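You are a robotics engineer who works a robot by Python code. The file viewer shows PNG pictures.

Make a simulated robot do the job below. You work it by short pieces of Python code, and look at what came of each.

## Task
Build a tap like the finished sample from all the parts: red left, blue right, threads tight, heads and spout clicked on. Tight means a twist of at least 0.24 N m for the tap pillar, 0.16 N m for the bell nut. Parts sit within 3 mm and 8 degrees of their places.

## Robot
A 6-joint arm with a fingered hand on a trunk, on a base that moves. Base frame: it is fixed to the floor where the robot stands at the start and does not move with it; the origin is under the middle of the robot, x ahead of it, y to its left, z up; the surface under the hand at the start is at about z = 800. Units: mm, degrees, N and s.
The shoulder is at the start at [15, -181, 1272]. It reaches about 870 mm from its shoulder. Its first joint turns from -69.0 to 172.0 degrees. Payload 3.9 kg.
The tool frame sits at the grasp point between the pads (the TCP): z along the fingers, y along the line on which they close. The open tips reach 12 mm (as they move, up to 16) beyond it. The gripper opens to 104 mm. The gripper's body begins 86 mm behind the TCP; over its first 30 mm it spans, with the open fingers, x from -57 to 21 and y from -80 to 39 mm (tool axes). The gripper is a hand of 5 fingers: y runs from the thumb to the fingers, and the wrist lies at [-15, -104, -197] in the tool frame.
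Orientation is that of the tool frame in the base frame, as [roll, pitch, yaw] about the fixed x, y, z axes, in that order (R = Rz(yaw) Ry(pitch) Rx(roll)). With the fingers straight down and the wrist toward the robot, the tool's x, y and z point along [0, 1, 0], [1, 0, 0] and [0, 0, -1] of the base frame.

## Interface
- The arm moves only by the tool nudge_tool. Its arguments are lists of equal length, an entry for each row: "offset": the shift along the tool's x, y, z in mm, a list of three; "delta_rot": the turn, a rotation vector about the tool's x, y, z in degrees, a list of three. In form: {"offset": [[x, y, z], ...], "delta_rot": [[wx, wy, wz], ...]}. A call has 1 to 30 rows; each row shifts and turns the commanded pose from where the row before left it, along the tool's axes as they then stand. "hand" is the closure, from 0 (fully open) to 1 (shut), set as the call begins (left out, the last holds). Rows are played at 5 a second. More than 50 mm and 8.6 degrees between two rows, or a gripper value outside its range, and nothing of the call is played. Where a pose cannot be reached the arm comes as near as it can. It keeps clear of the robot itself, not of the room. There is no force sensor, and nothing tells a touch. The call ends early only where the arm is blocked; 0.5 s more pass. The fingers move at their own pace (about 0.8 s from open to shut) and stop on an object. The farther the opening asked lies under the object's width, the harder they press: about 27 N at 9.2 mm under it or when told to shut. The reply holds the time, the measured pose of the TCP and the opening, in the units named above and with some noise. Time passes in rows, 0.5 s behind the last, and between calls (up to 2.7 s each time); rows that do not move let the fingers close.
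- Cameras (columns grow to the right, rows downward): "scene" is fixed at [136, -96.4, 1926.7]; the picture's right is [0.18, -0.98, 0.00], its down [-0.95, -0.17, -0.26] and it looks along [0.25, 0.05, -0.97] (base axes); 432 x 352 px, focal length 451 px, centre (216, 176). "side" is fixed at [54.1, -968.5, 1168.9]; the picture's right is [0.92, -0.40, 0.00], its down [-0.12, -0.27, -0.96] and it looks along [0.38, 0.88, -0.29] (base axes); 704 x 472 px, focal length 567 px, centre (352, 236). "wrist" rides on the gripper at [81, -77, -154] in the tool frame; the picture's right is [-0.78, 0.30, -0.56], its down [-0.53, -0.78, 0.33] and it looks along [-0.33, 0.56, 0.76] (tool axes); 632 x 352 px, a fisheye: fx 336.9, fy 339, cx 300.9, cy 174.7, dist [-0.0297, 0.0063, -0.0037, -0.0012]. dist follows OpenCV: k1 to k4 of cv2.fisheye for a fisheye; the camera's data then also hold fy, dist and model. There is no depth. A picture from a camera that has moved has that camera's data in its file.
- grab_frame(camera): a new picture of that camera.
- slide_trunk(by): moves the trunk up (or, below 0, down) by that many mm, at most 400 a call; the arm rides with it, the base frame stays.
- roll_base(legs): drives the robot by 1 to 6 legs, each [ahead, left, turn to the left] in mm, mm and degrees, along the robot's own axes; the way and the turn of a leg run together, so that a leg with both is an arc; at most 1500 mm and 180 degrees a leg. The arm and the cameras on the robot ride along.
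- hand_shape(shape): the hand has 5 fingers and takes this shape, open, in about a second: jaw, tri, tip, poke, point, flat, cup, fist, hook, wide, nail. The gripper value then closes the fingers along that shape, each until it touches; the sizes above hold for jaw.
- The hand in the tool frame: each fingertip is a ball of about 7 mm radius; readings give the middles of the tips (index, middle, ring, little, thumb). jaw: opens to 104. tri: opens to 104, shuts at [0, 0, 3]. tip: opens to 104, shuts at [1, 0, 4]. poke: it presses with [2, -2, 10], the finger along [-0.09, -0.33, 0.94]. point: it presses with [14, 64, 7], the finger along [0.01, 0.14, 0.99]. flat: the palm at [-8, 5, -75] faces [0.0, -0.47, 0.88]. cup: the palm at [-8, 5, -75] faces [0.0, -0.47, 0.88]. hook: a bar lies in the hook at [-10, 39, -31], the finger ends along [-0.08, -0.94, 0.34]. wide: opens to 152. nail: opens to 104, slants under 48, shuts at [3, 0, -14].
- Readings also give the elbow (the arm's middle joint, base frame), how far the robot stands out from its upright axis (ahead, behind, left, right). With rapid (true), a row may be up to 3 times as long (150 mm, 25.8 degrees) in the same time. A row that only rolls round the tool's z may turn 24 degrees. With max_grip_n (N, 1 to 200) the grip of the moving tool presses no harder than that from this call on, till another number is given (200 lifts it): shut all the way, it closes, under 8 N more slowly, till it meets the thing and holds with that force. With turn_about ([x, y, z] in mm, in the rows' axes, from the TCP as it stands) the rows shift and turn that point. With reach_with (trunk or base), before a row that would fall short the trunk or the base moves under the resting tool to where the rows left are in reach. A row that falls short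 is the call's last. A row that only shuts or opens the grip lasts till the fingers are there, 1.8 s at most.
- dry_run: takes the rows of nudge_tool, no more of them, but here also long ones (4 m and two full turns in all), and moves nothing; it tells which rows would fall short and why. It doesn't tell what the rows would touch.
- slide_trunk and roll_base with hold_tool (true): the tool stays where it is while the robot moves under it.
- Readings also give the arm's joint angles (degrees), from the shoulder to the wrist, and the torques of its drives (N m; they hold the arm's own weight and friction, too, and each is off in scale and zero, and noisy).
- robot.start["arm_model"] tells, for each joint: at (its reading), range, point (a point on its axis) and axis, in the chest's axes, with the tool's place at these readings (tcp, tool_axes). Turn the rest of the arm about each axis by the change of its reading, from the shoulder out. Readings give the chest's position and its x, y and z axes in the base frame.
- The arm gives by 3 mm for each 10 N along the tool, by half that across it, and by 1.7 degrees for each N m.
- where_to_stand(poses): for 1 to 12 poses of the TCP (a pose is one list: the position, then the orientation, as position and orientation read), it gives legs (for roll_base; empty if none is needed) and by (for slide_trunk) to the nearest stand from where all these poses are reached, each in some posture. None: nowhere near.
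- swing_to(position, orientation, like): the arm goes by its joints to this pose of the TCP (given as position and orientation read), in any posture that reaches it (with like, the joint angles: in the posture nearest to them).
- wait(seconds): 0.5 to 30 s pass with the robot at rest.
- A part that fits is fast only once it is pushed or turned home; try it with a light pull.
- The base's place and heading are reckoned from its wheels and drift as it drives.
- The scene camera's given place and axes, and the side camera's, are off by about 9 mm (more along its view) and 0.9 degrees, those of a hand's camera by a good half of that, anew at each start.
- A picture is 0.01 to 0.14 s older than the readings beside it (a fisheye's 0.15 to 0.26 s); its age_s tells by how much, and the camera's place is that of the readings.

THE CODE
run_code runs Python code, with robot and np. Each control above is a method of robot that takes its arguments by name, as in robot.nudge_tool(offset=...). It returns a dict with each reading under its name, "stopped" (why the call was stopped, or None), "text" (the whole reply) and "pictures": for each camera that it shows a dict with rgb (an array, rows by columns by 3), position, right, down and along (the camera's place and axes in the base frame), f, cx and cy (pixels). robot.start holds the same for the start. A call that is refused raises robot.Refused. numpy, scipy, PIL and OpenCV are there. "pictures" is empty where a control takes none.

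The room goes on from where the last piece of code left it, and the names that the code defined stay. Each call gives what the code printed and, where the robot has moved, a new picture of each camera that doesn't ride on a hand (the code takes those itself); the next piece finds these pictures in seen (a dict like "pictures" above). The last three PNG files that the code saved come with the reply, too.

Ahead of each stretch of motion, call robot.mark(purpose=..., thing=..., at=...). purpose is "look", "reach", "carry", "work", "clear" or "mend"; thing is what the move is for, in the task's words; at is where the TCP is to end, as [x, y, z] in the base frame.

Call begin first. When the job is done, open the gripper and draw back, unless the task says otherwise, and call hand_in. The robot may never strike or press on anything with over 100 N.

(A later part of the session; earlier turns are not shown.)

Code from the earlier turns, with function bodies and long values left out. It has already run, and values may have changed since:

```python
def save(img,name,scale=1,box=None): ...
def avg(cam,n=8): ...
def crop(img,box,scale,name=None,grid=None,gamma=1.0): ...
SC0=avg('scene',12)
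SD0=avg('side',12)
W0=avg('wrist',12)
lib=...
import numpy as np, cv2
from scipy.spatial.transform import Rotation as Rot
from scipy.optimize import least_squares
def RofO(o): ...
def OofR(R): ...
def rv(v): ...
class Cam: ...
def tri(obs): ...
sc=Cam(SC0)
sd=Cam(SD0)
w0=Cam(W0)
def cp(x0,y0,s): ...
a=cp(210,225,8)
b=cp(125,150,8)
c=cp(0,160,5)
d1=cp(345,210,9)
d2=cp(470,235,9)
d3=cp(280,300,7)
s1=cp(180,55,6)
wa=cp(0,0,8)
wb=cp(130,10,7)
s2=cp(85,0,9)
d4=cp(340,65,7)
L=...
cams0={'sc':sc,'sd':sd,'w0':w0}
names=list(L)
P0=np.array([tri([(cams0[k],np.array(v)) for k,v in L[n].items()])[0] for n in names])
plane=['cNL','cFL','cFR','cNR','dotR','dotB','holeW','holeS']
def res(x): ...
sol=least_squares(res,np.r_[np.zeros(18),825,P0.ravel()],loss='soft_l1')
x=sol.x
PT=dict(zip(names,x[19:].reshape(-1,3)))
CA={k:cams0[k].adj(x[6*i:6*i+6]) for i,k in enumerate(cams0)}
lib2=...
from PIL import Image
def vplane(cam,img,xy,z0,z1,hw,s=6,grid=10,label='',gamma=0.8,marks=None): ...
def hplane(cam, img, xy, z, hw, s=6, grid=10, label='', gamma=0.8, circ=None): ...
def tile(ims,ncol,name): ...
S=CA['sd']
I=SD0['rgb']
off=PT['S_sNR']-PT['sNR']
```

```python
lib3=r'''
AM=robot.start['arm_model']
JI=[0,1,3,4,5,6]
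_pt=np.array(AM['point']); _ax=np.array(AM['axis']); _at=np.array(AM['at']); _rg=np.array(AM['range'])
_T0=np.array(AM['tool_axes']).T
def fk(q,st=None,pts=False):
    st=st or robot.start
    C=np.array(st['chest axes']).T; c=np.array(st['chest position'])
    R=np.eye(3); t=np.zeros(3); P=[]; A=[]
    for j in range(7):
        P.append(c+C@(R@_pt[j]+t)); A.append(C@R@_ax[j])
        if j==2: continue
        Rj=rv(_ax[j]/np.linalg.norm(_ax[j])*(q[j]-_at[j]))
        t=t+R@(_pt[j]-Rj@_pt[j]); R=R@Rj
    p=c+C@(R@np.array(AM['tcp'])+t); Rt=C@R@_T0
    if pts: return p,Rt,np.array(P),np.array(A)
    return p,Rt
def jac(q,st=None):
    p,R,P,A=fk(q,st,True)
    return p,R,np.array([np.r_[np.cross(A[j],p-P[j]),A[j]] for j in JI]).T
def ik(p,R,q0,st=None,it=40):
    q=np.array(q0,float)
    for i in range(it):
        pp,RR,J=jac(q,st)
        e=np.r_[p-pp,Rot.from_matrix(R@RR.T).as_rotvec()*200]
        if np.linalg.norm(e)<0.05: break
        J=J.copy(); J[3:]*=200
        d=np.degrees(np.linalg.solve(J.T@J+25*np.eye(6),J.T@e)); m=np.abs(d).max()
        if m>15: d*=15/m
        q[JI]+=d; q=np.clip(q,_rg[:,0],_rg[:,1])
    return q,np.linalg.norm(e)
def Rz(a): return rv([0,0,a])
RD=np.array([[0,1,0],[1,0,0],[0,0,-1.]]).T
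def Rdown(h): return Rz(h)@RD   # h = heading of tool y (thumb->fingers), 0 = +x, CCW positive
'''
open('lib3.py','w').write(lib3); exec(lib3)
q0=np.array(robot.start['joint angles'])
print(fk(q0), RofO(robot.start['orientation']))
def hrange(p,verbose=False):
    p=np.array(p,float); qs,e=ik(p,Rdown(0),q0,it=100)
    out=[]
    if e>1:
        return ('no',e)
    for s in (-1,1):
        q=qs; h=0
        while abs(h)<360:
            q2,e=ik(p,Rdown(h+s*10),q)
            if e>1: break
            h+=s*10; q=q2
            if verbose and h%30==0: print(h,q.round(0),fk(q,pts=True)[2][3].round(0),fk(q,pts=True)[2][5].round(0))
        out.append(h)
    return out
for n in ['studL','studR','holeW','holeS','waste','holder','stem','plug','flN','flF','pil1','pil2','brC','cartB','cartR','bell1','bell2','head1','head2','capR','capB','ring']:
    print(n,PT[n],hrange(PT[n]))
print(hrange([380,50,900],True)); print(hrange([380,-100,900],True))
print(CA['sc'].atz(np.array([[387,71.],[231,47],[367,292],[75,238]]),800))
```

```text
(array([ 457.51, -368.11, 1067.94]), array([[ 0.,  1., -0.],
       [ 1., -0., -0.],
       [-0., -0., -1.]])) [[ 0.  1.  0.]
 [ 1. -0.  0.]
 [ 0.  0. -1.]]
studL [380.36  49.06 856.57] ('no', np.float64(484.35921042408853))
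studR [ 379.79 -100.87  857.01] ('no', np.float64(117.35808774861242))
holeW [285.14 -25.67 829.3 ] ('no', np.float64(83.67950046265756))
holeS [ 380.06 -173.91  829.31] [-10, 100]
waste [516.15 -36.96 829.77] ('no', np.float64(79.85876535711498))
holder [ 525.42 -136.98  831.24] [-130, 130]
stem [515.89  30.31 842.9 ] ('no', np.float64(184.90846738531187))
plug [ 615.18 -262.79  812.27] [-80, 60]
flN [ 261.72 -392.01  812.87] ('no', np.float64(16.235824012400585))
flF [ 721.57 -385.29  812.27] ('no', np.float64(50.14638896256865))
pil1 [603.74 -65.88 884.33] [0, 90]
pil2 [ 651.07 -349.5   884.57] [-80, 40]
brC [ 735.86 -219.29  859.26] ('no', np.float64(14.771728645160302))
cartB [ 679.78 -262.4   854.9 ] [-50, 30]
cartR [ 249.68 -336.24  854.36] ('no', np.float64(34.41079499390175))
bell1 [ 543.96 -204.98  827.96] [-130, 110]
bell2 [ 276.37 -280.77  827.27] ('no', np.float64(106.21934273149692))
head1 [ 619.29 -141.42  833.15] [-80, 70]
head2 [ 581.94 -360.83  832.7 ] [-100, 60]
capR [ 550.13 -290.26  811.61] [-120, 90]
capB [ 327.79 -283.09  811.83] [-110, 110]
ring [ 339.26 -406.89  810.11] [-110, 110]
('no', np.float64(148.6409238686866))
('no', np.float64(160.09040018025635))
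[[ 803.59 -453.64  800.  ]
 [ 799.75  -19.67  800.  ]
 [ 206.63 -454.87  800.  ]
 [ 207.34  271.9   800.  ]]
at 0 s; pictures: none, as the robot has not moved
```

```python
import time
def ik2(p,R,q0,st=None):
    q0=np.array(q0,float)
    def f(x):
        q=q0.copy(); q[JI]=x; pp,RR=fk(q,st)
        return np.r_[pp-p,Rot.from_matrix(RR@R.T).as_rotvec()*200]
    def J(x):
        q=q0.copy(); q[JI]=x; _,_,Jm=jac(q,st); Jm=Jm.copy(); Jm[3:]*=200; return Jm*np.pi/180
    s=least_squares(f,np.clip(q0[JI],_rg[JI,0]+1e-3,_rg[JI,1]-1e-3),J,bounds=(_rg[JI,0],_rg[JI,1]),max_nfev=60)
    q=q0.copy(); q[JI]=s.x; return q,np.linalg.norm(s.fun)
def stz(dz):
    st={k:robot.start[k] for k in('chest axes','chest position')}; st['chest position']=list(np.array(st['chest position'])+[0,0,dz]); return st
def follow(p0,R0,p1,R1,q,st=None,n=10):
    w=Rot.from_matrix(R1@R0.T).as_rotvec()
    for t in np.linspace(0,1,n+1)[1:]:
        q,e=ik2(p0+(p1-p0)*t,Rot.from_rotvec(w*t).as_matrix()@R0,q,st)
    return q,e
p_s=np.array(robot.start['position']); R_s=RofO(robot.start['orientation'])
t=time.time()
for tgt in [[380,50,900],[380,-100,900],[285,-25,840],[516,-37,826],[721,-385,806],[262,-392,806]]:
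    q,e=follow(p_s,R_s,np.array(tgt,float),Rdown(0),q0)
    print(tgt,q.round(0),round(e,1),fk(q,pts=True)[2][3].round(0))
print(time.time()-t)
def rows_to(p0,R0,p1,R1):
    return (R0.T@(p1-p0)).tolist(), np.degrees(Rot.from_matrix(R0.T@R1).as_rotvec()).tolist()
for tgt in [[380,50,900],[285,-25,840],[721,-385,806]]:
    o,d=rows_to(p_s,R_s,np.array(tgt,float),Rdown(0))
    r=robot.dry_run(offset=[o],delta_rot=[d]); print(tgt,r)
```

```text
[380, 50, 900] [  4. -23.   0. 117.   8. -92.  -8.] 135.5 [ 60. -54. 969.]
[380, -100, 900] [ -0. -23.   0. 127. -10. -90. -13.] 42.2 [ 36. -54. 967.]
[285, -25, 840] [-23. -23.   0. 132.   9. -76. -19.] 96.1 [-81. -54. 982.]
[516, -37, 826] [ 17. -23.   0.  86. -17. -67.   0.] 32.4 [127. -54. 987.]
[721, -385, 806] [ 60.  13.   0.  14.  18. -32. -19.] 42.6 [ 307. -255. 1132.]
[262, -392, 806] [-61.  74.   0. 115. -21. -24.  94.] 5.4 [ -50. -502. 1203.]
1.5377087593078613
[380, 50, 900] {'stopped': None, 'text': "would fall short: row 1 (row 1: the arm would meet the robot's body; short by 279.0 mm and 0.0 degrees; no clear posture reaches the last pose from here; it does with the base 0.0 mm ahead and 300.0 to the left; with reach_with the robot looks for a place from which the rows are in reach)\nfingertips at the last pose, as now bent (base frame): [[438.0, 57.0, 898.0], [439.0, 40.0, 897.0], [439.0, 23.0, 901.0], [437.0, 8.0, 920.0], [321.0, 51.0, 899.0]]", 'would fall short': "row 1 (row 1: the arm would meet the robot's body; short by 279.0 mm and 0.0 degrees; no clear posture reaches the last pose from here; it does with the base 0.0 mm ahead and 300.0 to the left; with reach_with the robot looks for a place from which the rows are in reach)", 'fingertips at the last pose, as now bent (base frame)': [[438.0, 57.0, 898.0], [439.0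, 40.0, 897.0], [439.0, 23.0, 901.0], [437.0, 8.0, 920.0], [321.0, 51.0, 899.0]], 'pictures': {}}
[285, -25, 840] {'stopped': None, 'text': "would fall short: row 1 (row 1: the arm would meet the robot's body; short by 256.0 mm and 0.0 degrees; no clear posture reaches the last pose from here; it does with the base 0.0 mm ahead and 200.0 to the left; with reach_with the robot looks for a place from which the rows are in reach)\nfingertips at the last pose, as now bent (base frame): [[343.0, -18.0, 838.0], [344.0, -35.0, 837.0], [344.0, -52.0, 841.0], [342.0, -67.0, 860.0], [226.0, -24.0, 839.0]]", 'would fall short': "row 1 (row 1: the arm would meet the robot's body; short by 256.0 mm and 0.0 degrees; no clear posture reaches the last pose from here; it does with the base 0.0 mm ahead and 200.0 to the left; with reach_with the robot looks for a place from which the rows are in reach)", 'fingertips at the last pose, as now bent (base frame)': [[343.0, -18.0, 838.0], [344.0, -35.0, 837.0], [344.0, -52.0, 841.0], [342.0, -67.0, 860.0], [226.0, -24.0, 839.0]], 'pictures': {}}
[721, -385, 806] {'stopped': None, 'text': 'would fall short: row 1 (row 1: the arm is stretched; short by 58.0 mm and 0.0 degrees; the last pose is in reach with the trunk moved by -200.0 mm; with reach_with the robot looks for a place from which the rows are in reach)\nfingertips at the last pose, as now bent (base frame): [[779.0, -378.0, 804.0], [780.0, -395.0, 803.0], [780.0, -412.0, 807.0], [778.0, -427.0, 826.0], [662.0, -384.0, 805.0]]', 'would fall short': 'row 1 (row 1: the arm is stretched; short by 58.0 mm and 0.0 degrees; the last pose is in reach with the trunk moved by -200.0 mm; with reach_with the robot looks for a place from which the rows are in reach)', 'fingertips at the last pose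, as now bent (base frame)': [[779.0, -378.0, 804.0], [780.0, -395.0, 803.0], [780.0, -412.0, 807.0], [778.0, -427.0, 826.0], [662.0, -384.0, 805.0]], 'pictures': {}}
at 0 s; pictures: scene, side
```

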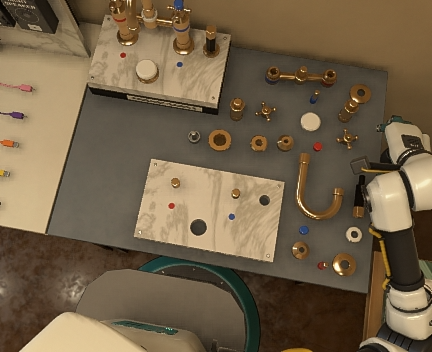

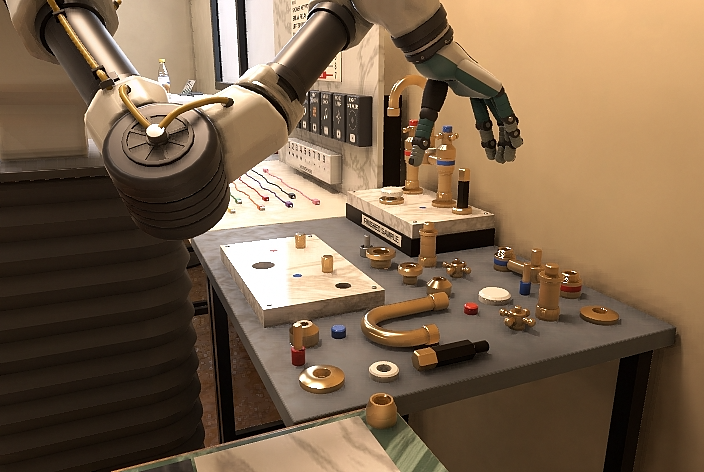

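```python
def dr(p,R,p0=None,R0=None):
    p0=p_s if p0 is None else p0; R0=R_s if R0 is None else R0
    o,d=rows_to(p0,R0,np.array(p,float),R)
    r=robot.dry_run(offset=[o],delta_rot=[d]); return r
def code(r):
    t=r.get('would fall short')
    if t is None or t=='' or t=='none' or 'row' not in str(t): return ' OK '
    c='B' if 'body' in t else ('S' if 'stretched' in t else ('J' if 'joint' in t else '?'))
    if 'trunk moved by' in t: c+='t'
    elif 'no clear posture' in t or 'no posture' in t: c+='-'
    elif 'posture' in t: c+='p'
    return ' '+c.ljust(3)
t=time.time(); TX=set()
for tgt in [[380,50,900],[380,-100,900],[285,-25,840]]:
    s=''
    for h in range(-60,181,20):
        r=dr(tgt,Rdown(h if h<180 else 179)); s+=code(r); print(tgt,h,str(r.get('would fall short'))[:260])
print(time.time()-t)
```

```text
it does with the tool turned by [26.0, 15.0, 0.0] degrees 
[380, 50, 900] 140 row 1 (row 1: joint 5 at its end (1 is at the shoulder); short by 235.0 mm and 72.0 degrees; no clear posture reaches the last pose from here; it does with the base 212.0 mm ahead and 212.0 to the left; with reach_with the robot looks for a place from which th
[380, 50, 900] 160 row 1 (row 1: joint 5 at its end (1 is at the shoulder); short by 249.0 mm and 87.0 degrees; no clear posture reaches the last pose from here; it does with the base 0.0 mm ahead and 450.0 to the left and the trunk moved by -150.0; with reach_with the robot loo
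[380, 50, 900] 180 row 1 (row 1: joint 5 at its end (1 is at the shoulder); short by 260.0 mm and 102.0 degrees; no clear posture reaches the last pose from here; it does with the base 318.0 mm ahead and 318.0 to the left; with reach_with the robot looks for a place from which t
[380, -100, 900] -60 row 1 (row 1: the arm would meet the robot's body; short by 180.0 mm and 34.0 degrees; no clear posture reaches the last pose from here; it does with the base -141.0 mm ahead and 141.0 to the left; with reach_with the robot looks for a place from which the row
[380, -100, 900] -40 row 1 (row 1: the arm would meet the robot's body; short by 168.0 mm and 21.0 degrees; no clear posture reaches the last pose from here; it does with the base 0.0 mm ahead and 100.0 to the left; with reach_with the robot looks for a place from which the rows a
[380, -100, 900] -20 row 1 (row 1: the arm would meet the robot's body; short by 151.0 mm and 10.0 degrees; no clear posture reaches the last pose from here; it does with the base 0.0 mm ahead and 200.0 to the left; it does with the tool turned by [27.0, 13.0, 0.0] degrees about t
[380, -100, 900] 0 row 1 (row 1: the arm would meet the robot's body; short by 126.0 mm and 0.0 degrees; no clear posture reaches the last pose from here; it does with the base 71.0 mm ahead and 71.0 to the left; it does with the tool turned by [11.0, 11.0, 0.0] degrees about th
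[380, -100, 900] 20 row 1 (row 1: the arm would meet the robot's body; short by 114.0 mm and 7.0 degrees; another posture of the arm reaches the last pose; with reach_with the robot looks for a place from which the rows are in reach)
[380, -100, 900] 40 row 1 (row 1: the arm would meet the robot's body; short by 76.0 mm and 10.0 degrees; another posture of the arm reaches the last pose; with reach_with the robot looks for a place from which the rows are in reach)
[380, -100, 900] 60 row 1 (row 1: the arm would meet the robot's body; short by 38.0 mm and 7.0 degrees; another posture of the arm reaches the last pose; with reach_with the robot looks for a place from which the rows are in reach)
[380, -100, 900] 80 row 1 (row 1: joint 5 at its end (1 is at the shoulder); short by 26.0 mm and 7.0 degrees; another posture of the arm reaches the last pose; with reach_with the robot looks for a place from which the rows are in reach)
[380, -100, 900] 100 row 1 (row 1: joint 5 at its end (1 is at the shoulder); short by 64.0 mm and 20.0 degrees; another posture of the arm reaches the last pose; with reach_with the robot looks for a place from which the rows are in reach)
[380, -100, 900] 120 row 1 (row 1: joint 5 at its end (1 is at the shoulder); short by 97.0 mm and 36.0 degrees; no clear posture reaches the last pose from here; it does with the base 71.0 mm ahead and 71.0 to the left and the trunk moved by -150.0; it does with the tool turned b
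[380, -100, 900] 140 row 1 (row 1: joint 5 at its end (1 is at the shoulder); short by 122.0 mm and 52.0 degrees; no clear posture reaches the last pose from here; it does with the base 71.0 mm ahead and 71.0 to the left and the trunk moved by -300.0; it does with the tool turned 
[380, -100, 900] 160 row 1 (row 1: joint 5 at its end (1 is at the shoulder); short by 143.0 mm and 70.0 degrees; no clear posture reaches the last pose from here; it does with the base 141.0 mm ahead and 141.0 to the left; with reach_with the robot looks for a place from which th
[380, -100, 900] 180 row 1 (row 1: joint 5 at its end (1 is at the shoulder); short by 161.0 mm and 88.0 degrees; no clear posture reaches the last pose from here; it does with the base 141.0 mm ahead and 141.0 to the left and the trunk moved by -150.0; with reach_with the robot l
[285, -25, 840] -60 row 1 (row 1: the arm would meet the robot's body; short by 284.0 mm and 38.0 degrees; no clear posture reaches the last pose from here; it does with the base 0.0 mm ahead and 200.0 to the left; with reach_with the robot looks for a place from which the rows a
[285, -25, 840] -40 row 1 (row 1: the arm would meet the robot's body; short by 278.0 mm and 25.0 degrees; no clear posture reaches the last pose from here; it does with the base 0.0 mm ahead and 300.0 to the left; with reach_with the robot looks for a place from which the rows a
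[285, -25, 840] -20 row 1 (row 1: the arm would meet the robot's body; short by 272.0 mm and 12.0 degrees; no clear posture reaches the last pose from here; it does with the base 0.0 mm ahead and 300.0 to the left; with reach_with the robot looks for a place from which the rows a
[285, -25, 840] 0 row 1 (row 1: the arm would meet the robot's body; short by 256.0 mm and 0.0 degrees; no clear posture reaches the last pose from here; it does with the base 0.0 mm ahead and 200.0 to the left; with reach_with the robot looks for a place from which the rows ar
[285, -25, 840] 20 row 1 (row 1: the arm would meet the robot's body; short by 233.0 mm and 11.0 degrees; no clear posture reaches the last pose from here; it does with the base 71.0 mm ahead and 71.0 to the left; it does with the tool turned by [28.0, 10.0, 0.0] degrees about t
[285, -25, 840] 40 row 1 (row 1: the arm would meet the robot's body; short by 211.0 mm and 19.0 degrees; no clear posture reaches the last pose from here; it does with the base 71.0 mm ahead and 71.0 to the left; it does with the tool turned by [11.0, 10.0, 0.0] degrees about t
[285, -25, 840] 60 row 1 (row 1: the arm would meet the robot's body; short by 182.0 mm and 24.0 degrees; no clear posture reaches the last pose from here; it does with the base 71.0 mm ahead and 71.0 to the left; it does with the tool turned by [8.0, 13.0, 0.0] degrees about th
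[285, -25, 840] 80 row 1 (row 1: the arm would meet the robot's body; short by 154.0 mm and 27.0 degrees; no clear posture reaches the last pose from here; it does with the base 71.0 mm ahead and 71.0 to the left; it does with the tool turned by [3.0, 15.0, 0.0] degrees about th
[285, -25, 840] 100 row 1 (row 1: the arm would meet the robot's body; short by 133.0 mm and 30.0 degrees; no clear posture reaches the last pose from here; it does with the base 71.0 mm ahead and 71.0 to the left; it does with the tool turned by [9.0, 12.0, 0.0] degrees about th
[285, -25, 840] 120 row 1 (row 1: joint 5 at its end (1 is at the shoulder); short by 149.0 mm and 40.0 degrees; no clear posture reaches the last pose from here; it does with the base 0.0 mm ahead and 100.0 to the left and the trunk moved by -300.0; it does with the tool turned 
[285, -25, 840] 140 row 1 (row 1: joint 5 at its end (1 is at the shoulder); short by 174.0 mm and 54.0 degrees; no clear posture reaches the last pose from here; it does with the base 0.0 mm ahead and 200.0 to the left and the trunk moved by -150.0; it does with the tool turned 
[285, -25, 840] 160 row 1 (row 1: joint 5 at its end (1 is at the shoulder); short by 196.0 mm and 70.0 degrees; no clear posture reaches the last pose from here; it does with the base 0.0 mm ahead and 200.0 to the left and the trunk moved by -150.0; with reach_with the robot loo
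[285, -25, 840] 180 row 1 (row 1: joint 5 at its end (1 is at the shoulder); short by 214.0 mm and 86.0 degrees; no clear posture reaches the last pose from here; it does with the base 0.0 mm ahead and 200.0 to the left and the trunk moved by -300.0; with reach_with the robot loo
12.748151540756226
at 0 s; pictures: scene, side
```

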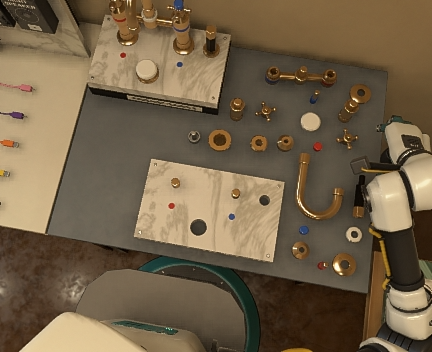

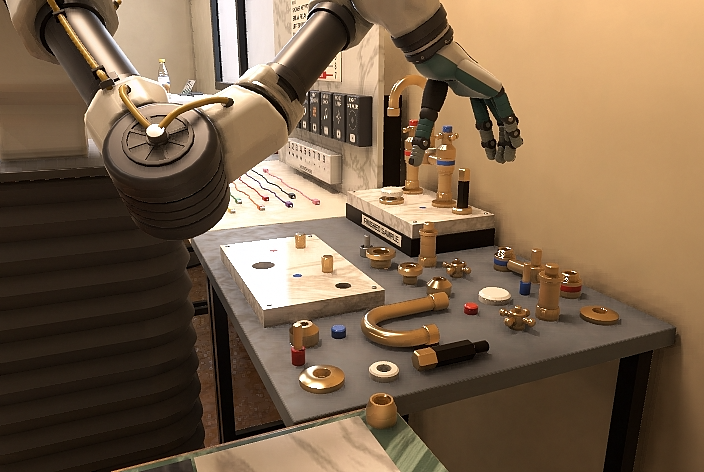

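```python
import re
def probe(tgt,h):
    r=dr(tgt,Rdown(h)); t=str(r.get('would fall short'))
    m=re.search(r'row 1: (.*?); short by ([\d.]+) mm',t)
    tgt=np.array(tgt,float); D=np.linalg.norm(tgt-p_s)
    if not m: fr=1; why='ok'
    else: fr=1-float(m.group(2))/D; why=m.group(1)[:30]
    p=p_s+(tgt-p_s)*fr
    q,e=follow(p_s,R_s,p,Rdown(h*fr),q0,n=8)
    P=fk(q,pts=True)[2]
    print(tgt,h,why,'| at',p.round(0),'q',q.round(0),round(e,1),'elbow',P[3].round(0),'wr',P[5].round(0))
for tgt in [[300,100,850],[450,100,850],[600,100,850],[750,100,900],[300,100,1050],[450,100,1050],[600,100,1050],[750,100,1050],[450,100,1200],[650,100,1200],[100,-370,850],[100,-370,1050],[100,-600,900],[200,-800,950],[500,-700,950],[0,-500,1000]]:
    probe(tgt,0)
crop(SC0['rgb'],(0,200,432,352),3.4,'a.png',20,gamma=0.7)
crop(SD0['rgb'],(0,0,400,472),3,'b.png',20,gamma=0.6)
```

```text
[300. 100. 850.] 0 the arm would meet the robot's | at [ 404. -208.  991.] q [  13.   -9.    0.  134.   -9. -109.   -7.] 0.0 elbow [ 112. -132.  959.] wr [ 299. -223. 1188.]
[450. 100. 850.] 0 the arm would meet the robot's | at [ 455. -198.  987.] q [  19.  -10.    0.  124.   -9. -104.   -5.] 0.0 elbow [ 143. -128.  971.] wr [ 351. -213. 1184.]
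[600. 100. 850.] 0 the arm would meet the robot's | at [ 517. -177.  977.] q [ 26. -12.   0. 110. -12. -97.  -4.] 0.0 elbow [ 176. -116.  989.] wr [ 412. -192. 1174.]
[750. 100. 900.] 0 the arm would meet the robot's | at [ 613. -121.  978.] q [ 39. -16.   0.  83. -16. -85.   2.] 0.0 elbow [ 234.  -92. 1040.] wr [ 509. -136. 1175.]
[ 300.  100. 1050.] 0 joint 5 at its end (1 is at th | at [ 429. -282. 1063.] q [  22.   24.    0.  135.   25. -115.   18.] 0.2 elbow [ 151. -315.  999.] wr [ 324. -297. 1260.]
[ 450.  100. 1050.] 0 joint 5 at its end (1 is at th | at [ 457. -279. 1062.] q [  27.   18.    0.  128.   19. -115.   12.] 0.0 elbow [ 178. -283. 1000.] wr [ 352. -294. 1260.]
[ 600.  100. 1050.] 0 the arm would meet the robot's | at [ 521. -163. 1059.] q [  36.  -15.    0.  110.  -16. -108.   -5.] 0.0 elbow [ 224.  -97. 1029.] wr [ 416. -178. 1256.]
[ 750.  100. 1050.] 0 the arm would meet the robot's | at [ 624. -103. 1057.] q [ 49. -18.   0.  82. -18. -93.   3.] 0.0 elbow [ 266.  -79. 1081.] wr [ 520. -118. 1254.]
[ 450.  100. 1200.] 0 joint 5 at its end (1 is at th | at [ 457. -299. 1086.] q [  29.   26.    0.  128.   28. -115.   17.] 0.2 elbow [ 179. -327. 1022.] wr [ 352. -314. 1283.]
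[ 650.  100. 1200.] 0 joint 5 at its end (1 is at th | at [ 491. -290. 1088.] q [  35.   18.    0.  120.   20. -115.   10.] 0.7 elbow [ 213. -284. 1025.] wr [ 386. -306. 1285.]
[ 100. -370.  850.] 0 the arm can't take that pose f | at [ 433. -370. 1050.] q [ -2.  78.   0. 130.  54. -67.  43.] 0.0 elbow [  41. -506. 1200.] wr [ 328. -385. 1247.]
[ 100. -370. 1050.] 0 the arm can't take that pose f | at [ 434. -370. 1064.] q [ -0.  80.   0. 130.  57. -67.  43.] 0.1 elbow [  43. -509. 1213.] wr [ 329. -385. 1262.]
[ 100. -600.  900.] 0 the arm can't take that pose f | at [ 439. -383. 1056.] q [ -2.  80.   0. 127.  57. -64.  42.] 0.1 elbow [  42. -509. 1216.] wr [ 335. -398. 1254.]
[ 200. -800.  950.] 0 the arm can't take that pose f | at [ 444. -394. 1059.] q [ -1.  81.   0. 125.  59. -63.  40.] 0.0 elbow [  43. -510. 1221.] wr [ 340. -409. 1256.]
[ 500. -700.  950.] 0 the arm is stretched | at [ 497. -679.  957.] q [ 65.  49.   0.  20.  47. -66. -50.] 0.7 elbow [ 223. -432. 1202.] wr [ 392. -694. 1154.]
[   0. -500. 1000.] 0 the arm can't take that pose f | at [ 437. -376. 1062.] q [ -1.  80.   0. 129.  57. -66.  42.] 0.1 elbow [  43. -509. 1215.] wr [ 332. -391. 1260.]
at 0 s; pictures: scene, side, a.png, b.png
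```

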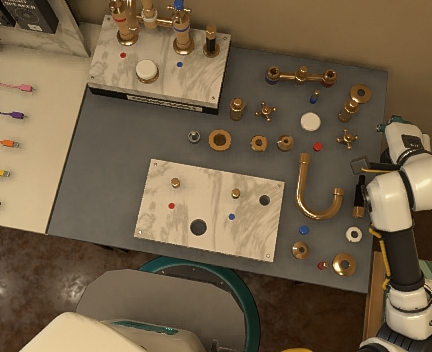

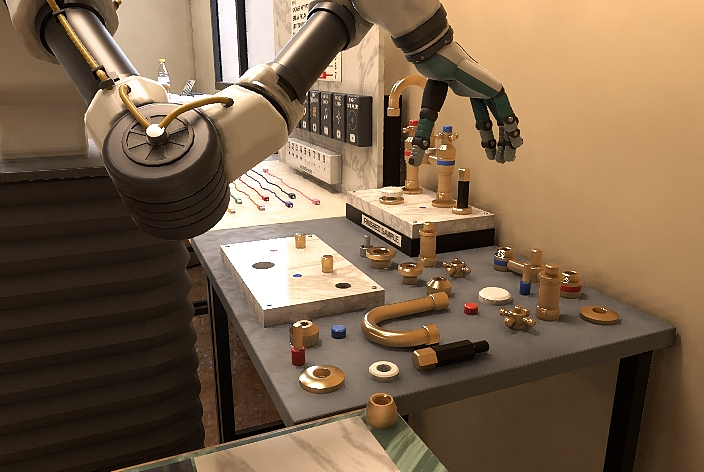

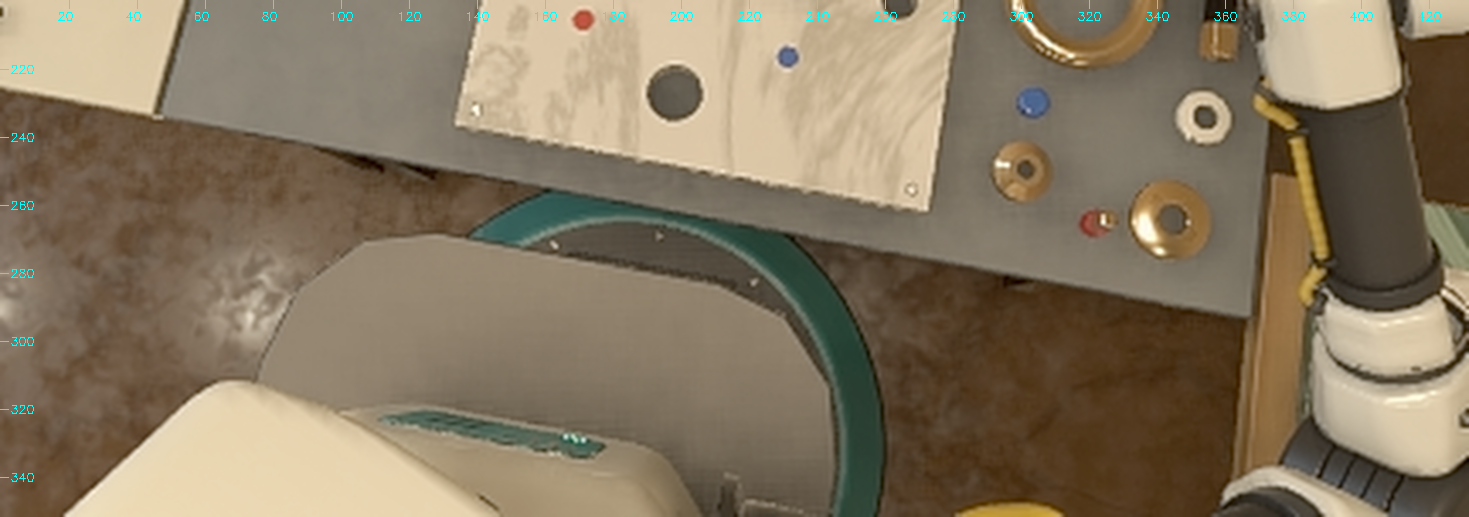

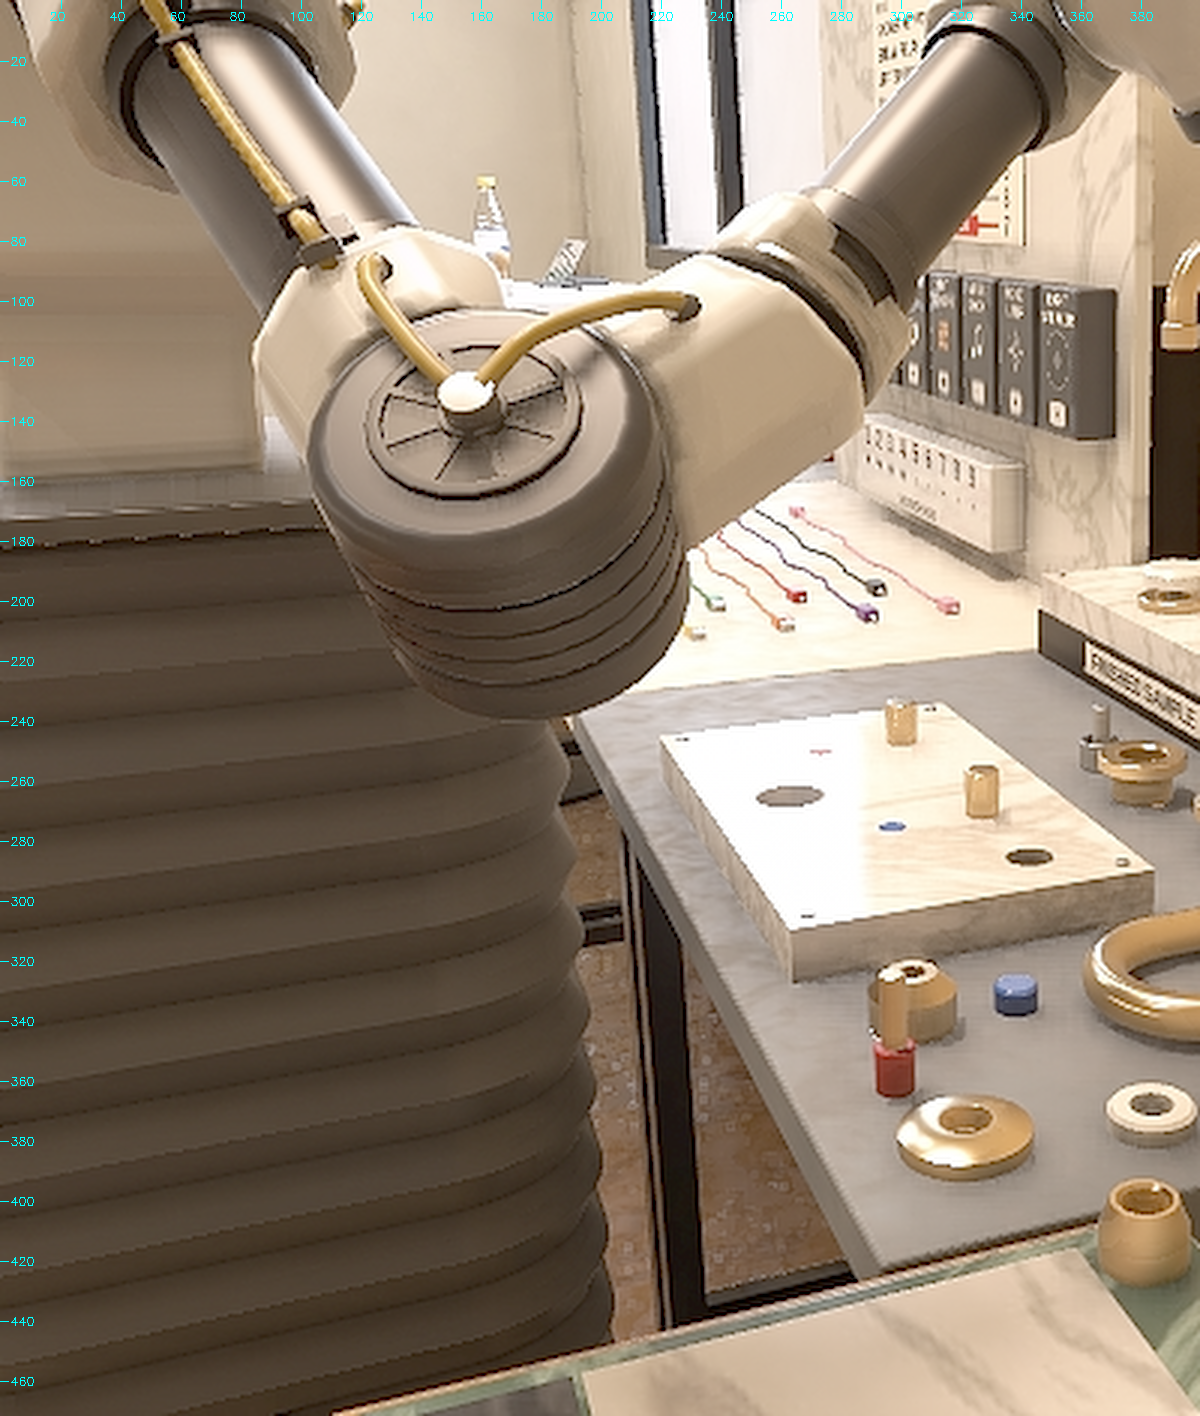

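```python
C=CA['sc']; S=CA['sd']
print('table corners',C.atz(np.array([[367,292.5],[46.5,234],[387,71.]]),800))
for z in (0,30,60):
  print('scene legs z',z,C.atz(np.array([[111,250],[127,252.5],[296,283.5],[303,283.]]),z))
print('side feet',S.atz(np.array([[222,445],[233,440],[196,302],[205,301],[282,423]]),0))
for uv in [(214,290),(221,290),(222,430),(233,430),(207,280),(213,420),(623,360),(645,360),(612,465),(640,465)]:
    d=S.ray(np.array(uv,float)); 
    print(uv,[ (S.pos+d*(X-S.pos[0])/d[0]).round(0).tolist() for X in (220,250,280)])
# bellows top
for z in (1000,1030,1060):
  print('bellows',z,C.atz(np.array([[75,310],[86,286],[107,270],[130,268],[212,284],[230,293],[243,313],[244,340.]]),z).round(0).tolist())
print('nb table', C.atz(np.array([[374,250],[364,330],[431,262.]]),800), C.atz(np.array([[374,250],[364,330],[431,262.]]),850))
crop(SD0['rgb'],(150,200,704,472),2.8,'a.png',20,gamma=0.55)
crop(SC0['rgb'],(60,220,400,310),4.5,'b.png',20,gamma=0.55)
```

```text
table corners [[ 205.46 -454.98  800.  ]
 [ 204.35  344.3   800.  ]
 [ 803.59 -453.64  800.  ]]
scene legs z 0 [[ 236.07  371.31    0.  ]
 [ 237.91  302.37    0.  ]
 [ 238.55 -417.06    0.  ]
 [ 245.73 -445.41    0.  ]]
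scene legs z 30 [[ 234.52  364.02   30.  ]
 [ 236.32  296.15   30.  ]
 [ 236.96 -412.05   30.  ]
 [ 244.02 -439.96   30.  ]]
scene legs z 60 [[ 232.96  356.73   60.  ]
 [ 234.74  289.94   60.  ]
 [ 235.36 -407.04   60.  ]
 [ 242.31 -434.51   60.  ]]
side feet [[ 283.76  622.04    0.  ]
 [ 321.77  633.5     0.  ]
 [ 384.49 1835.66    0.  ]
 [ 429.48 1830.58    0.  ]
 [ 495.52  659.21    0.  ]]
(214, 290) [[220.0, 133.0, 731.0], [250.0, 330.0, 653.0], [280.0, 526.0, 575.0]]
(221, 290) [[220.0, 48.0, 763.0], [250.0, 229.0, 691.0], [280.0, 410.0, 618.0]]
(222, 430) [[220.0, 168.0, 373.0], [250.0, 370.0, 232.0], [280.0, 573.0, 90.0]]
(233, 430) [[220.0, 22.0, 470.0], [250.0, 198.0, 345.0], [280.0, 375.0, 220.0]]
(207, 280) [[220.0, 222.0, 722.0], [250.0, 433.0, 642.0], [280.0, 645.0, 562.0]]
(213, 420) [[220.0, 306.0, 312.0], [250.0, 533.0, 160.0], [280.0, 759.0, 7.0]]
(623, 360) [[220.0, -840.0, 1068.0], [250.0, -816.0, 1049.0], [280.0, -792.0, 1030.0]]
(645, 360) [[220.0, -849.0, 1073.0], [250.0, -827.0, 1055.0], [280.0, -804.0, 1037.0]]
(612, 465) [[220.0, -843.0, 1023.0], [250.0, -819.0, 996.0], [280.0, -796.0, 969.0]]
(640, 465) [[220.0, -854.0, 1031.0], [250.0, -833.0, 1006.0], [280.0, -811.0, 981.0]]
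bellows 1000 [[58.0, 170.0, 1000.0], [106.0, 160.0, 1000.0], [144.0, 127.0, 1000.0], [156.0, 82.0, 1000.0], [155.0, -86.0, 1000.0], [144.0, -124.0, 1000.0], [111.0, -155.0, 1000.0], [62.0, -165.0, 1000.0]]
bellows 1030 [[60.0, 162.0, 1030.0], [107.0, 152.0, 1030.0], [144.0, 120.0, 1030.0], [155.0, 76.0, 1030.0], [154.0, -86.0, 1030.0], [144.0, -123.0, 1030.0], [112.0, -153.0, 1030.0], [64.0, -163.0, 1030.0]]
bellows 1060 [[63.0, 153.0, 1060.0], [108.0, 144.0, 1060.0], [143.0, 112.0, 1060.0], [155.0, 71.0, 1060.0], [153.0, -86.0, 1060.0], [143.0, -122.0, 1060.0], [113.0, -151.0, 1060.0], [67.0, -161.0, 1060.0]]
nb table [[ 310.13 -462.44  800.  ]
 [ 118.4  -456.07  800.  ]
 [ 305.85 -602.8   800.  ]] [[ 302.38 -446.12  850.  ]
 [ 119.19 -440.04  850.  ]
 [ 298.29 -580.24  850.  ]]
at 0 s; pictures: a.png, b.png
```

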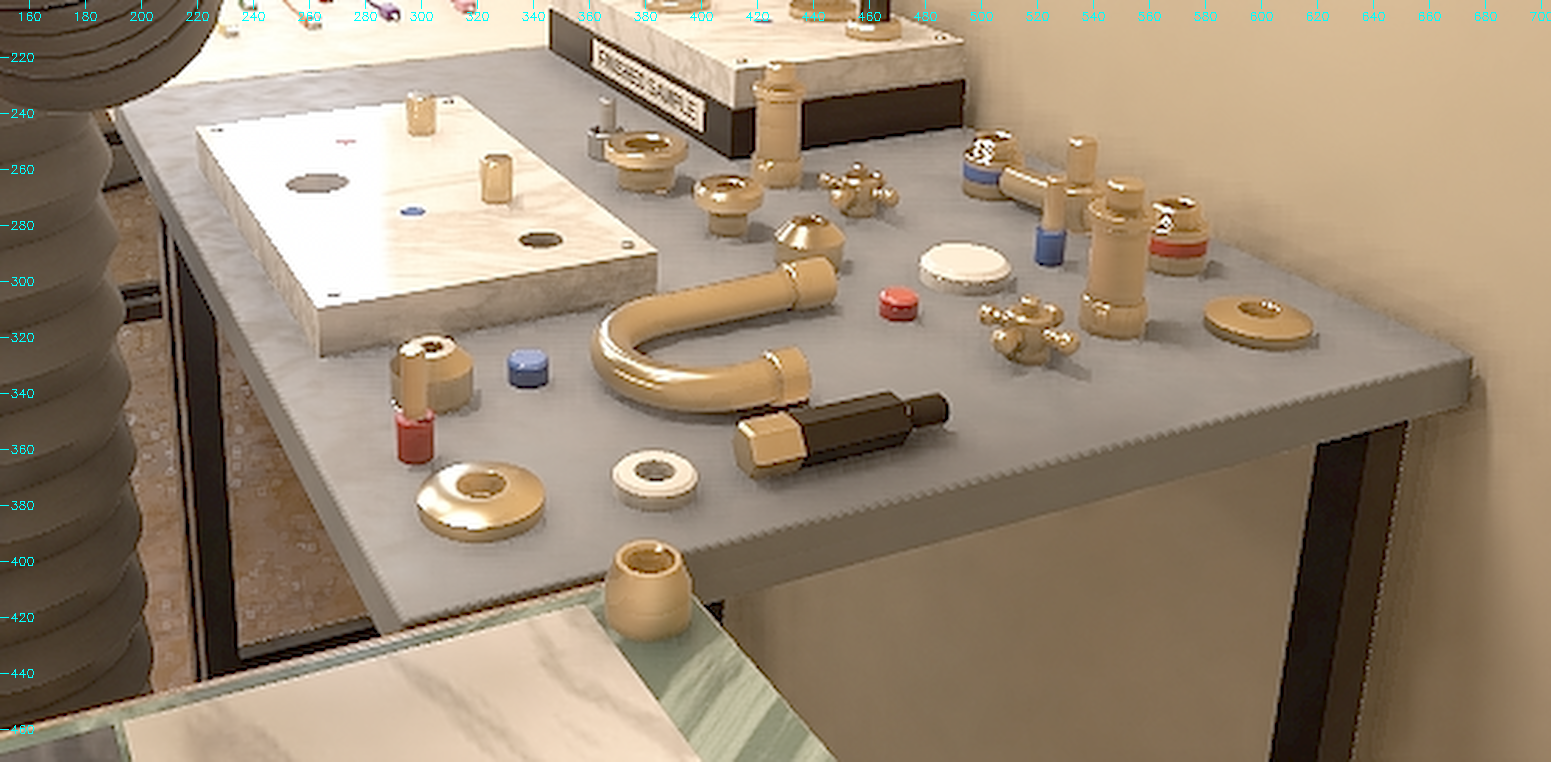

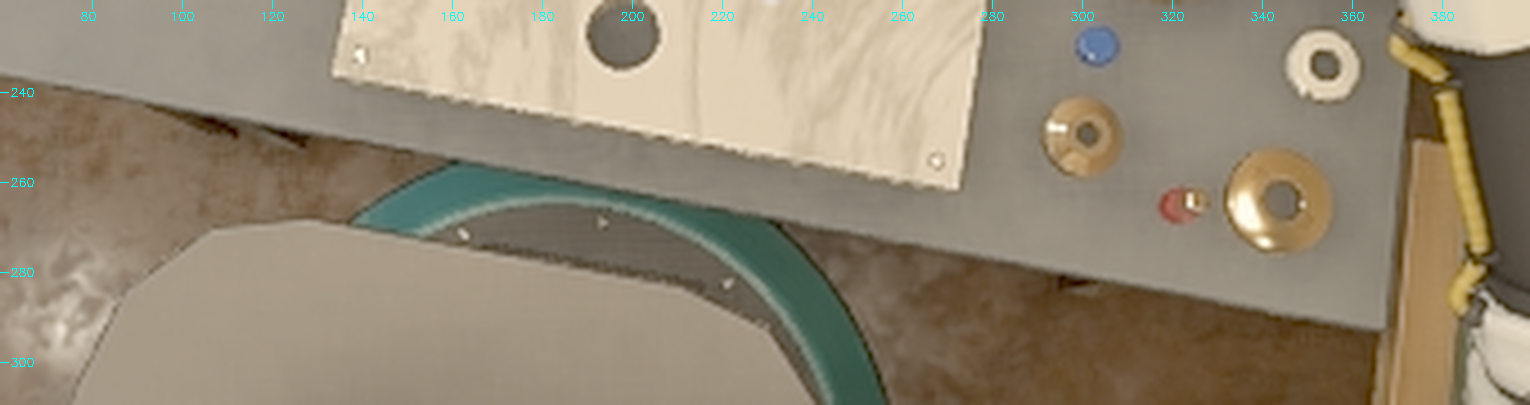

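```python
import os; print(os.cpu_count())
lib4=r'''
_axn=_ax/np.maximum(np.linalg.norm(_ax,axis=1,keepdims=True),1e-9)
def _rod(a,th):
    K=np.array([[0,-a[2],a[1]],[a[2],0,-a[0]],[-a[1],a[0],0]])
    return np.eye(3)+np.sin(th)[:,None,None]*K+(1-np.cos(th))[:,None,None]*(K@K)
def fkv(q):
    # chest frame, q (N,7)
    N=len(q); R=np.tile(np.eye(3),(N,1,1)); t=np.zeros((N,3)); P=[];A=[];RS=[];TS=[]
    for j in JI:
        P.append(R@_pt[j]+t); A.append(R@_axn[j])
        Rj=_rod(_axn[j],np.radians(q[:,j]-_at[j]))
        t=t+np.einsum('nij,nj->ni',R,_pt[j]-Rj@_pt[j]); R=R@Rj; RS.append(R); TS.append(t)
    return R@np.array(AM['tcp'])+t, R@_T0, np.stack(P,1), np.stack(A,1), RS, TS
def ikv(p,R,q,it=25):
    q=q.copy()
    for i in range(it+1):
        pp,RR,P,A,_,_=fkv(q)
        E=R@RR.transpose(0,2,1); w=Rot.from_matrix(E).as_rotvec()
        e=np.concatenate([p-pp,w*200],1); en=np.linalg.norm(e,axis=1)
        if i==it or en.max()<0.05: break
        J=np.concatenate([np.cross(A,pp[:,None]-P),A*200],2).transpose(0,2,1)
        H=J.transpose(0,2,1)@J+np.eye(6)*(4+en[:,None,None]*8)
        d=np.degrees(np.linalg.solve(H,(J.transpose(0,2,1)@e[...,None]))[...,0])
        m=np.abs(d).max(1,keepdims=True); d*=np.minimum(1,20/np.maximum(m,1e-9))
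        q[:,JI]+=d; q=np.clip(q,_rg[:,0],_rg[:,1])
    return q,en
CH0=np.array(robot.start['chest axes']).T; CP0=np.array(robot.start['chest position'])
def chest(stand):
    bx,by,th,dz=stand; Q=Rz(th)
    return Q@(CP0-[0.8,3.8,0])+[bx,by,dz], Q@CH0
def margin(q):
    m=np.minimum(q[:,JI]-_rg[JI,0],_rg[JI,1]-q[:,JI]).min(1)
    m=np.minimum(m,q[:,1]+9+(q[:,0]-13)*0.25)   # body
    m=np.minimum(m,75-q[:,1]); m=np.minimum(m,(q[:,3]-28)); m=np.minimum(m,-q[:,5]-12)
    return m
'''
open('lib4.py','w').write(lib4); exec(lib4)
# reach table in robot frame
FX=np.arange(0,801,40.); LY=np.arange(-800,1,40.); ZZ=np.array([720,760,800,840,880,920,960,1000,1040,1080.]); HH=np.arange(-180,181,15.)
g=np.stack(np.meshgrid(FX,LY,ZZ,indexing='ij'),-1).reshape(-1,3)
c0,C0=chest((0,0,0,0)); gp=(g-c0)@C0
t=time.time()
qa=np.tile([10,15,0,85,15,-65,0.],(len(g),1))
MT=np.zeros((len(g),len(HH))); QT=np.zeros((len(g),len(HH),7))
for k,h in enumerate(HH):
    R=np.tile(C0.T@Rdown(h),(len(g),1,1))
    seed=qa.copy(); seed[:,6]=-h*0.85; seed[:,4]=15+np.clip(-np.sin(np.radians(h))*35,-40,40)*(-1)*(-1)*(-1)
    q,e=ikv(gp,R,seed,40)
    MT[:,k]=np.where(e<1,margin(q),-20); QT[:,k]=q
print(time.time()-t)
MT=MT.reshape(len(FX),len(LY),len(ZZ),len(HH)); QT=QT.reshape(MT.shape+(7,))
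for iz in (0,2,4,6):
    print('z',ZZ[iz]); print('     '+' '.join('%4d'%y for y in LY[::-1][:19]))
    for i in range(len(FX)-1,-1,-1):
        print('%4d '%FX[i]+' '.join('%4d'%(15*(MT[i,j,iz]>2).sum()) for j in range(len(LY)-1,1,-1)))
```

```text
90  105  180  180  165  150  150  120  105   75   15    0    0    0    0
 480    0   30   45   90   90  120  165  225  225  210  180  165  135  120   90   30    0    0    0
 440    0    0   75  105  135  165  210  255  270  240  225  195  180  150  135  105   45    0    0
 400    0    0   30   90   90  120  150  225  330  330  285  255  210  195  165  135   90   30    0
 360    0    0    0   60   90  105  135  165  270  285  300  315  270  225  195  150  120   90    0
 320    0    0    0   30   75  105  120  150  225  270  270  300  330  270  225  180  150  105   75
 280    0    0    0    0   60  105  120  150  210  270  270  285  300  330  255  225  180  135   90
 240    0    0    0    0   60  105  120  150  180  285  285  285  285  300  255  225  195  150  120
 200    0    0    0    0   60  105  120  135  180  285  285  255  255  285  285  210  195  150  135
 160    0    0    0    0   60   90  120  150  180  270  240  240  270  270  270  210  150  135  120
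 120    0    0    0    0   45   90  135  150  195  195  225  225  225  240  240  255  150  135   90
  80    0    0    0    0   45  105  120  105  105  150  210  195  165  195  210  195  120  120  105
  40    0    0    0    0   30   90   75   75   75  135  165  165  150  165  165  180   90  105  105
   0    0    0    0    0    0   45   60   75   75  105  135  120   90   90  135  120   60   75  105
z 800.0
        0  -40  -80 -120 -160 -200 -240 -280 -320 -360 -400 -440 -480 -520 -560 -600 -640 -680 -720
 800    0    0    0    0    0    0    0    0    0    0    0    0    0    0    0    0    0    0    0
 760    0    0    0    0    0    0    0    0    0    0    0    0    0    0    0    0    0    0    0
 720    0    0    0    0    0    0    0    0    0    0    0    0    0    0    0    0    0    0    0
 680    0    0    0    0   30   45   30    0    0    0    0    0    0    0    0    0    0    0    0
 640   15   30   45   60  105  105   90   90   90   75   45    0    0    0    0    0    0    0    0
 600   15   30   45   75   90  150  150  150  135  120  120   90   60   15    0    0    0    0    0
 560   15   30   60   75   90  135  180  180  165  165  150  135  105   90   60    0    0    0    0
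 520   15   45   75   90  105  135  195  240  225  210  195  165  165  135  120   75    0    0    0
 480    0   30   90   90   90  105  165  270  285  270  240  225  195  180  150  105   75    0    0
 440    0    0   30   60   90  105  120  195  240  240  270  270  240  210  180  150  120   75    0
 400    0    0    0   30   60   90  120  165  240  240  240  240  255  255  225  180  150  120   60
 360    0    0    0   30   60   75  120  135  225  225  240  240  240  255  255  210  180  135  105
 320    0    0    0   15   60   90  120  135  165  225  225  210  210  195  210  210  195  165  135
 280    0    0    0    0   45   90  105  135  180  225  180  165  150  165  150  150  150  135  150
 240    0    0    0    0   45   90  120  150  150  180  165  120  135  105  135  150  135  105  105
 200    0    0    0    0   60   90  120  150  105  150  120  105  105  120  120  135  105   90   90
 160    0    0    0    0   45  105  120   75   60  120  105   90  105   90   90  105  120   75   60
 120    0    0    0    0   15   45   60   30   30   90   75   60   45    0    0   15   75   45   45
  80    0    0    0    0    0   15   45   30   15   45   60   45    0    0    0    0   45   15   30
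  40    0    0    0    0    0    0   15   30   15   15   45    0    0    0    0    0    0    0   15
   0    0    0    0    0    0    0    0    0   15   15   15    0    0    0    0    0    0    0    0
z 880.0
        0  -40  -80 -120 -160 -200 -240 -280 -320 -360 -400 -440 -480 -520 -560 -600 -640 -680 -720
 800    0    0    0    0    0    0    0    0    0    0    0    0    0    0    0    0    0    0    0
 760    0    0    0    0    0    0    0    0    0    0    0    0    0    0    0    0    0    0    0
 720    0    0    0    0    0    0    0    0    0    0    0    0    0    0    0    0    0    0    0
 680   15   15   60   90   90   90   90   90   75   60   30    0    0    0    0    0    0    0    0
 640   15   30   45   60  105  135  150  135  135  120  105   90   60    0    0    0    0    0    0
 600   30   45   60   75  105  150  180  180  165  165  150  135  105   75   45    0    0    0    0
 560   30   45   60   90  105  150  240  225  225  210  180  165  165  135  105   60    0    0    0
 520   30   30   60   60   75  105  150  210  225  240  240  210  195  165  150  120   75   15    0
 480    0    0   30   45   75   90  120  210  210  210  210  225  240  210  180  150  120   90   15
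 440    0    0    0   30   60   90  105  165  195  210  210  210  210  210  225  195  150  120   90
 400    0    0    0   15   45   90  105  135  195  195  195  195  165  165  165  180  180  150  120
 360    0    0    0   15   45   75  105  150  210  180  150  120  105  105  105  105  135  105  120
 320    0    0    0    0   45   75  120  135  120  120  105   90   75   75   60   90   90   90   75
 280    0    0    0    0   45   60   75   60   75  105   75   45   45   60   60   45   60   60   60
 240    0    0    0    0   15   30   45   30   45   75   45   30   30   30   30   30   45   30   60
 200    0    0    0    0    0   15   30   30   15   45   30    0    0    0    0   15   15   15   45
 160    0    0    0    0    0    0    0   15    0   15    0    0    0    0    0    0    0    0   15
 120    0    0    0    0    0    0    0    0    0    0    0    0    0    0    0    0    0    0    0
  80    0    0    0    0    0    0    0    0    0    0    0    0    0    0    0    0    0    0    0
  40    0    0    0    0    0    0    0    0    0    0    0    0    0    0    0    0    0    0    0
   0    0    0    0    0    0    0    0    0    0    0    0    0    0    0    0    0    0    0    0
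z 960.0
        0  -40  -80 -120 -160 -200 -240 -280 -320 -360 -400 -440 -480 -520 -560 -600 -640 -680 -720
 800    0    0    0    0    0    0    0    0    0    0    0    0    0    0    0    0    0    0    0
 760    0    0    0    0    0    0    0    0    0    0    0    0    0    0    0    0    0    0    0
 720    0   15   30   60   75   60   60   60   45    0    0    0    0    0    0    0    0    0    0
 680   15   30   60  105  105  120  120  120  105   90   75   60    0    0    0    0    0    0    0
 640   30   45   60   75  120  165  150  150  150  135  120  120   90   75    0    0    0    0    0
 600   30   60   75   90  105  180  210  195  195  180  180  150  135  105   90   60    0    0    0
 560   45   30   45   60   75  105  180  195  195  210  210  195  165  150  120   90   60    0    0
 520    0    0   30   45   60   90  120  180  180  180  195  210  210  180  165  135  105   75    0
 480    0    0    0   30   45   75  105  180  180  180  180  180  195  195  195  165  135  105   60
 440    0    0    0    0   45   75  105  135  180  180  165  150  150  135  150  165  180  150  105
 400    0    0    0    0   15   75  105  135  180  120   90   90   90   75   75   75  120  120  105
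 360    0    0    0    0   30   90   90   90  105   75   60   45   30   45   30   60   60   90   75
 320    0    0    0    0   15   30   45   30   45   30   30    0   15   15   30   15   15   30   60
 280    0    0    0    0    0   30   15   15   30    0    0    0    0    0    0    0    0   30   15
 240    0    0    0    0    0   15   15   15    0   15    0    0    0    0    0    0    0    0   15
 200    0    0    0    0    0    0    0   15    0    0    0    0    0    0    0    0    0    0    0
 160    0    0    0    0    0    0    0    0    0    0    0    0    0    0    0    0    0    0    0
 120    0    0    0    0    0    0    0    0    0    0    0    0    0    0    0    0    0    0    0
  80    0    0    0    0    0    0    0    0    0    0    0    0    0    0    0    0    0    0    0
  40    0    0    0    0    0    0    0    0    0    0    0    0    0    0    0    0    0    0    0
   0    0    0    0    0    0    0    0    0    0    0    0    0    0    0    0    0    0    0    0
at 0 s; pictures: none, as the robot has not moved
```

```python
print(os.cpu_count())
from scipy.interpolate import RegularGridInterpolator
def feas(P,Rs,stand,it=30):
    # P (N,3), Rs (N,3,3) world
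    c,Cm=chest(stand); p=(P-c)@Cm; R=Cm.T@Rs
    h=np.degrees(np.arctan2(R[:,1,1],R[:,0,1]))
    seed=np.tile([10,15,0,85,15,-65,0.],(len(P),1)); seed[:,6]=-h*0.85; seed[:,4]=15+np.sin(np.radians(h))*35
    q,e=ikv(p,R,seed,it)
    return np.where(e<1,margin(q),-20),q
picks={'flF':806,'pil2':860,'brC':845,'cartB':845,'flN':806,'ring':807,'cartR':845,'bell2':812,'head2':820,'stem':835,'pil1':860}
work={'sL':(380,49,900),'sR':(380,-101,900),'bL':(380,49,950),'bR':(380,-101,950),'hL':(380,49,1030),'hR':(380,-101,1030),'hW':(285,-25,835),'hW2':(285,-25,875)}
H=np.arange(-180,180,15.)
def evalstand(b):
    out={}
    for dzs,D in (((0,-80,-160,-240),{n:(PT[n][0],PT[n][1],z) for n,z in picks.items()}),((0,80),work)):
        P=np.array([np.array(v)-[0,0,dz] for v in D.values() for dz in dzs for h in H],float)
        Rs=np.array([Rdown(h+b[2]) for h in H]*(len(D)*len(dzs)))
        m,_=feas(P,Rs,(*b,0),22); m=(m>1).reshape(len(D),len(dzs),len(H)).sum(2).max(1)*15
        out.update(dict(zip(D,m)))
    return out
t=time.time()
print('stand          ',' '.join('%5s'%n for n in list(picks)+list(work)))
for b in [(0,0,0),(0,100,0),(0,100,15),(0,100,30),(0,50,30),(0,0,30),(0,0,45),(-30,150,15),(-30,150,30),(-60,100,30),(-60,50,40),(-60,0,45),(-70,200,10),(-70,200,20),(-70,260,0),(-70,320,0),(-110,150,25),(0,-100,60)]:
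    o=evalstand(b); print('%-15s'%str(b),' '.join('%5d'%v for v in o.values()))
print(time.time()-t)
```

```text
2
stand             flF  pil2   brC cartB   flN  ring cartR bell2 head2  stem  pil1    sL    sR    bL    bR    hL    hR    hW   hW2
(0, 0, 0)          15   135    60   120   150   225   120   150   210     0    75     0    15     0     0     0     0     0     0
(0, 100, 0)         0   105    15   105   120   225    75   180   165    75   165     0    90     0    90     0    75    30    15
(0, 100, 15)       45   150   105   150     0   135     0    75   195   120   225    45   150    30   150    15    30    90    90
(0, 100, 30)       90   120   150   150     0     0     0     0   105   225   225   105   150   105    75    45     0   120   120
(0, 50, 30)       120   150   165   195     0     0     0    45   135   150   225    75   120    75    75    45    15   105    90
(0, 0, 30)        150   180   180   210     0     0     0    60   195   120   225    45   150    30   120    15    30    60    60
(0, 0, 45)        105    60   165   120     0     0     0    15    45   225   165   105    90   105    45    45    15   105   105
(-30, 150, 15)      0   105    45   120    45    90     0    90   165   210   225    90   225    90   150    90    60   135   135
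(-30, 150, 30)      0    90   105   135     0    75     0     0   120   225   225   150   105   135    60    30     0   180   105
(-60, 100, 30)      0   105    75   135     0    45     0     0   135   240   210   135   150   135    90   135     0   150   150
(-60, 50, 40)      60    60   120   135     0     0     0     0    75   240   240   150   135   150    60    60     0   150   150
(-60, 0, 45)       75    60   120   150     0     0     0     0    60   240   240   135   135   135    75    90    15   135   135
(-70, 200, 10)      0     0     0     0   105   150    60   120    75   225   165   105   225   105   210    90   120   150   135
(-70, 200, 20)      0     0     0    45    30    75     0    60   105   270   195   165   165   165    90   150    30   210   210
(-70, 260, 0)       0     0     0     0   195   150   120   240     0   210   135   120   240   105   210    90   180   150   150
(-70, 320, 0)       0     0     0     0   135   120   135   240     0   210   105   180   255   150   210   150   180   255   240
(-110, 150, 25)     0     0     0     0    75    75     0    75   105   240   180   210   210   195   105   180    30   210   195
(0, -100, 60)      45    15    90    45     0     0     0     0     0   225   105   120    75   120    15    45    15   105    90
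13.885702133178711
at 0 s; pictures: none, as the robot has not moved
```

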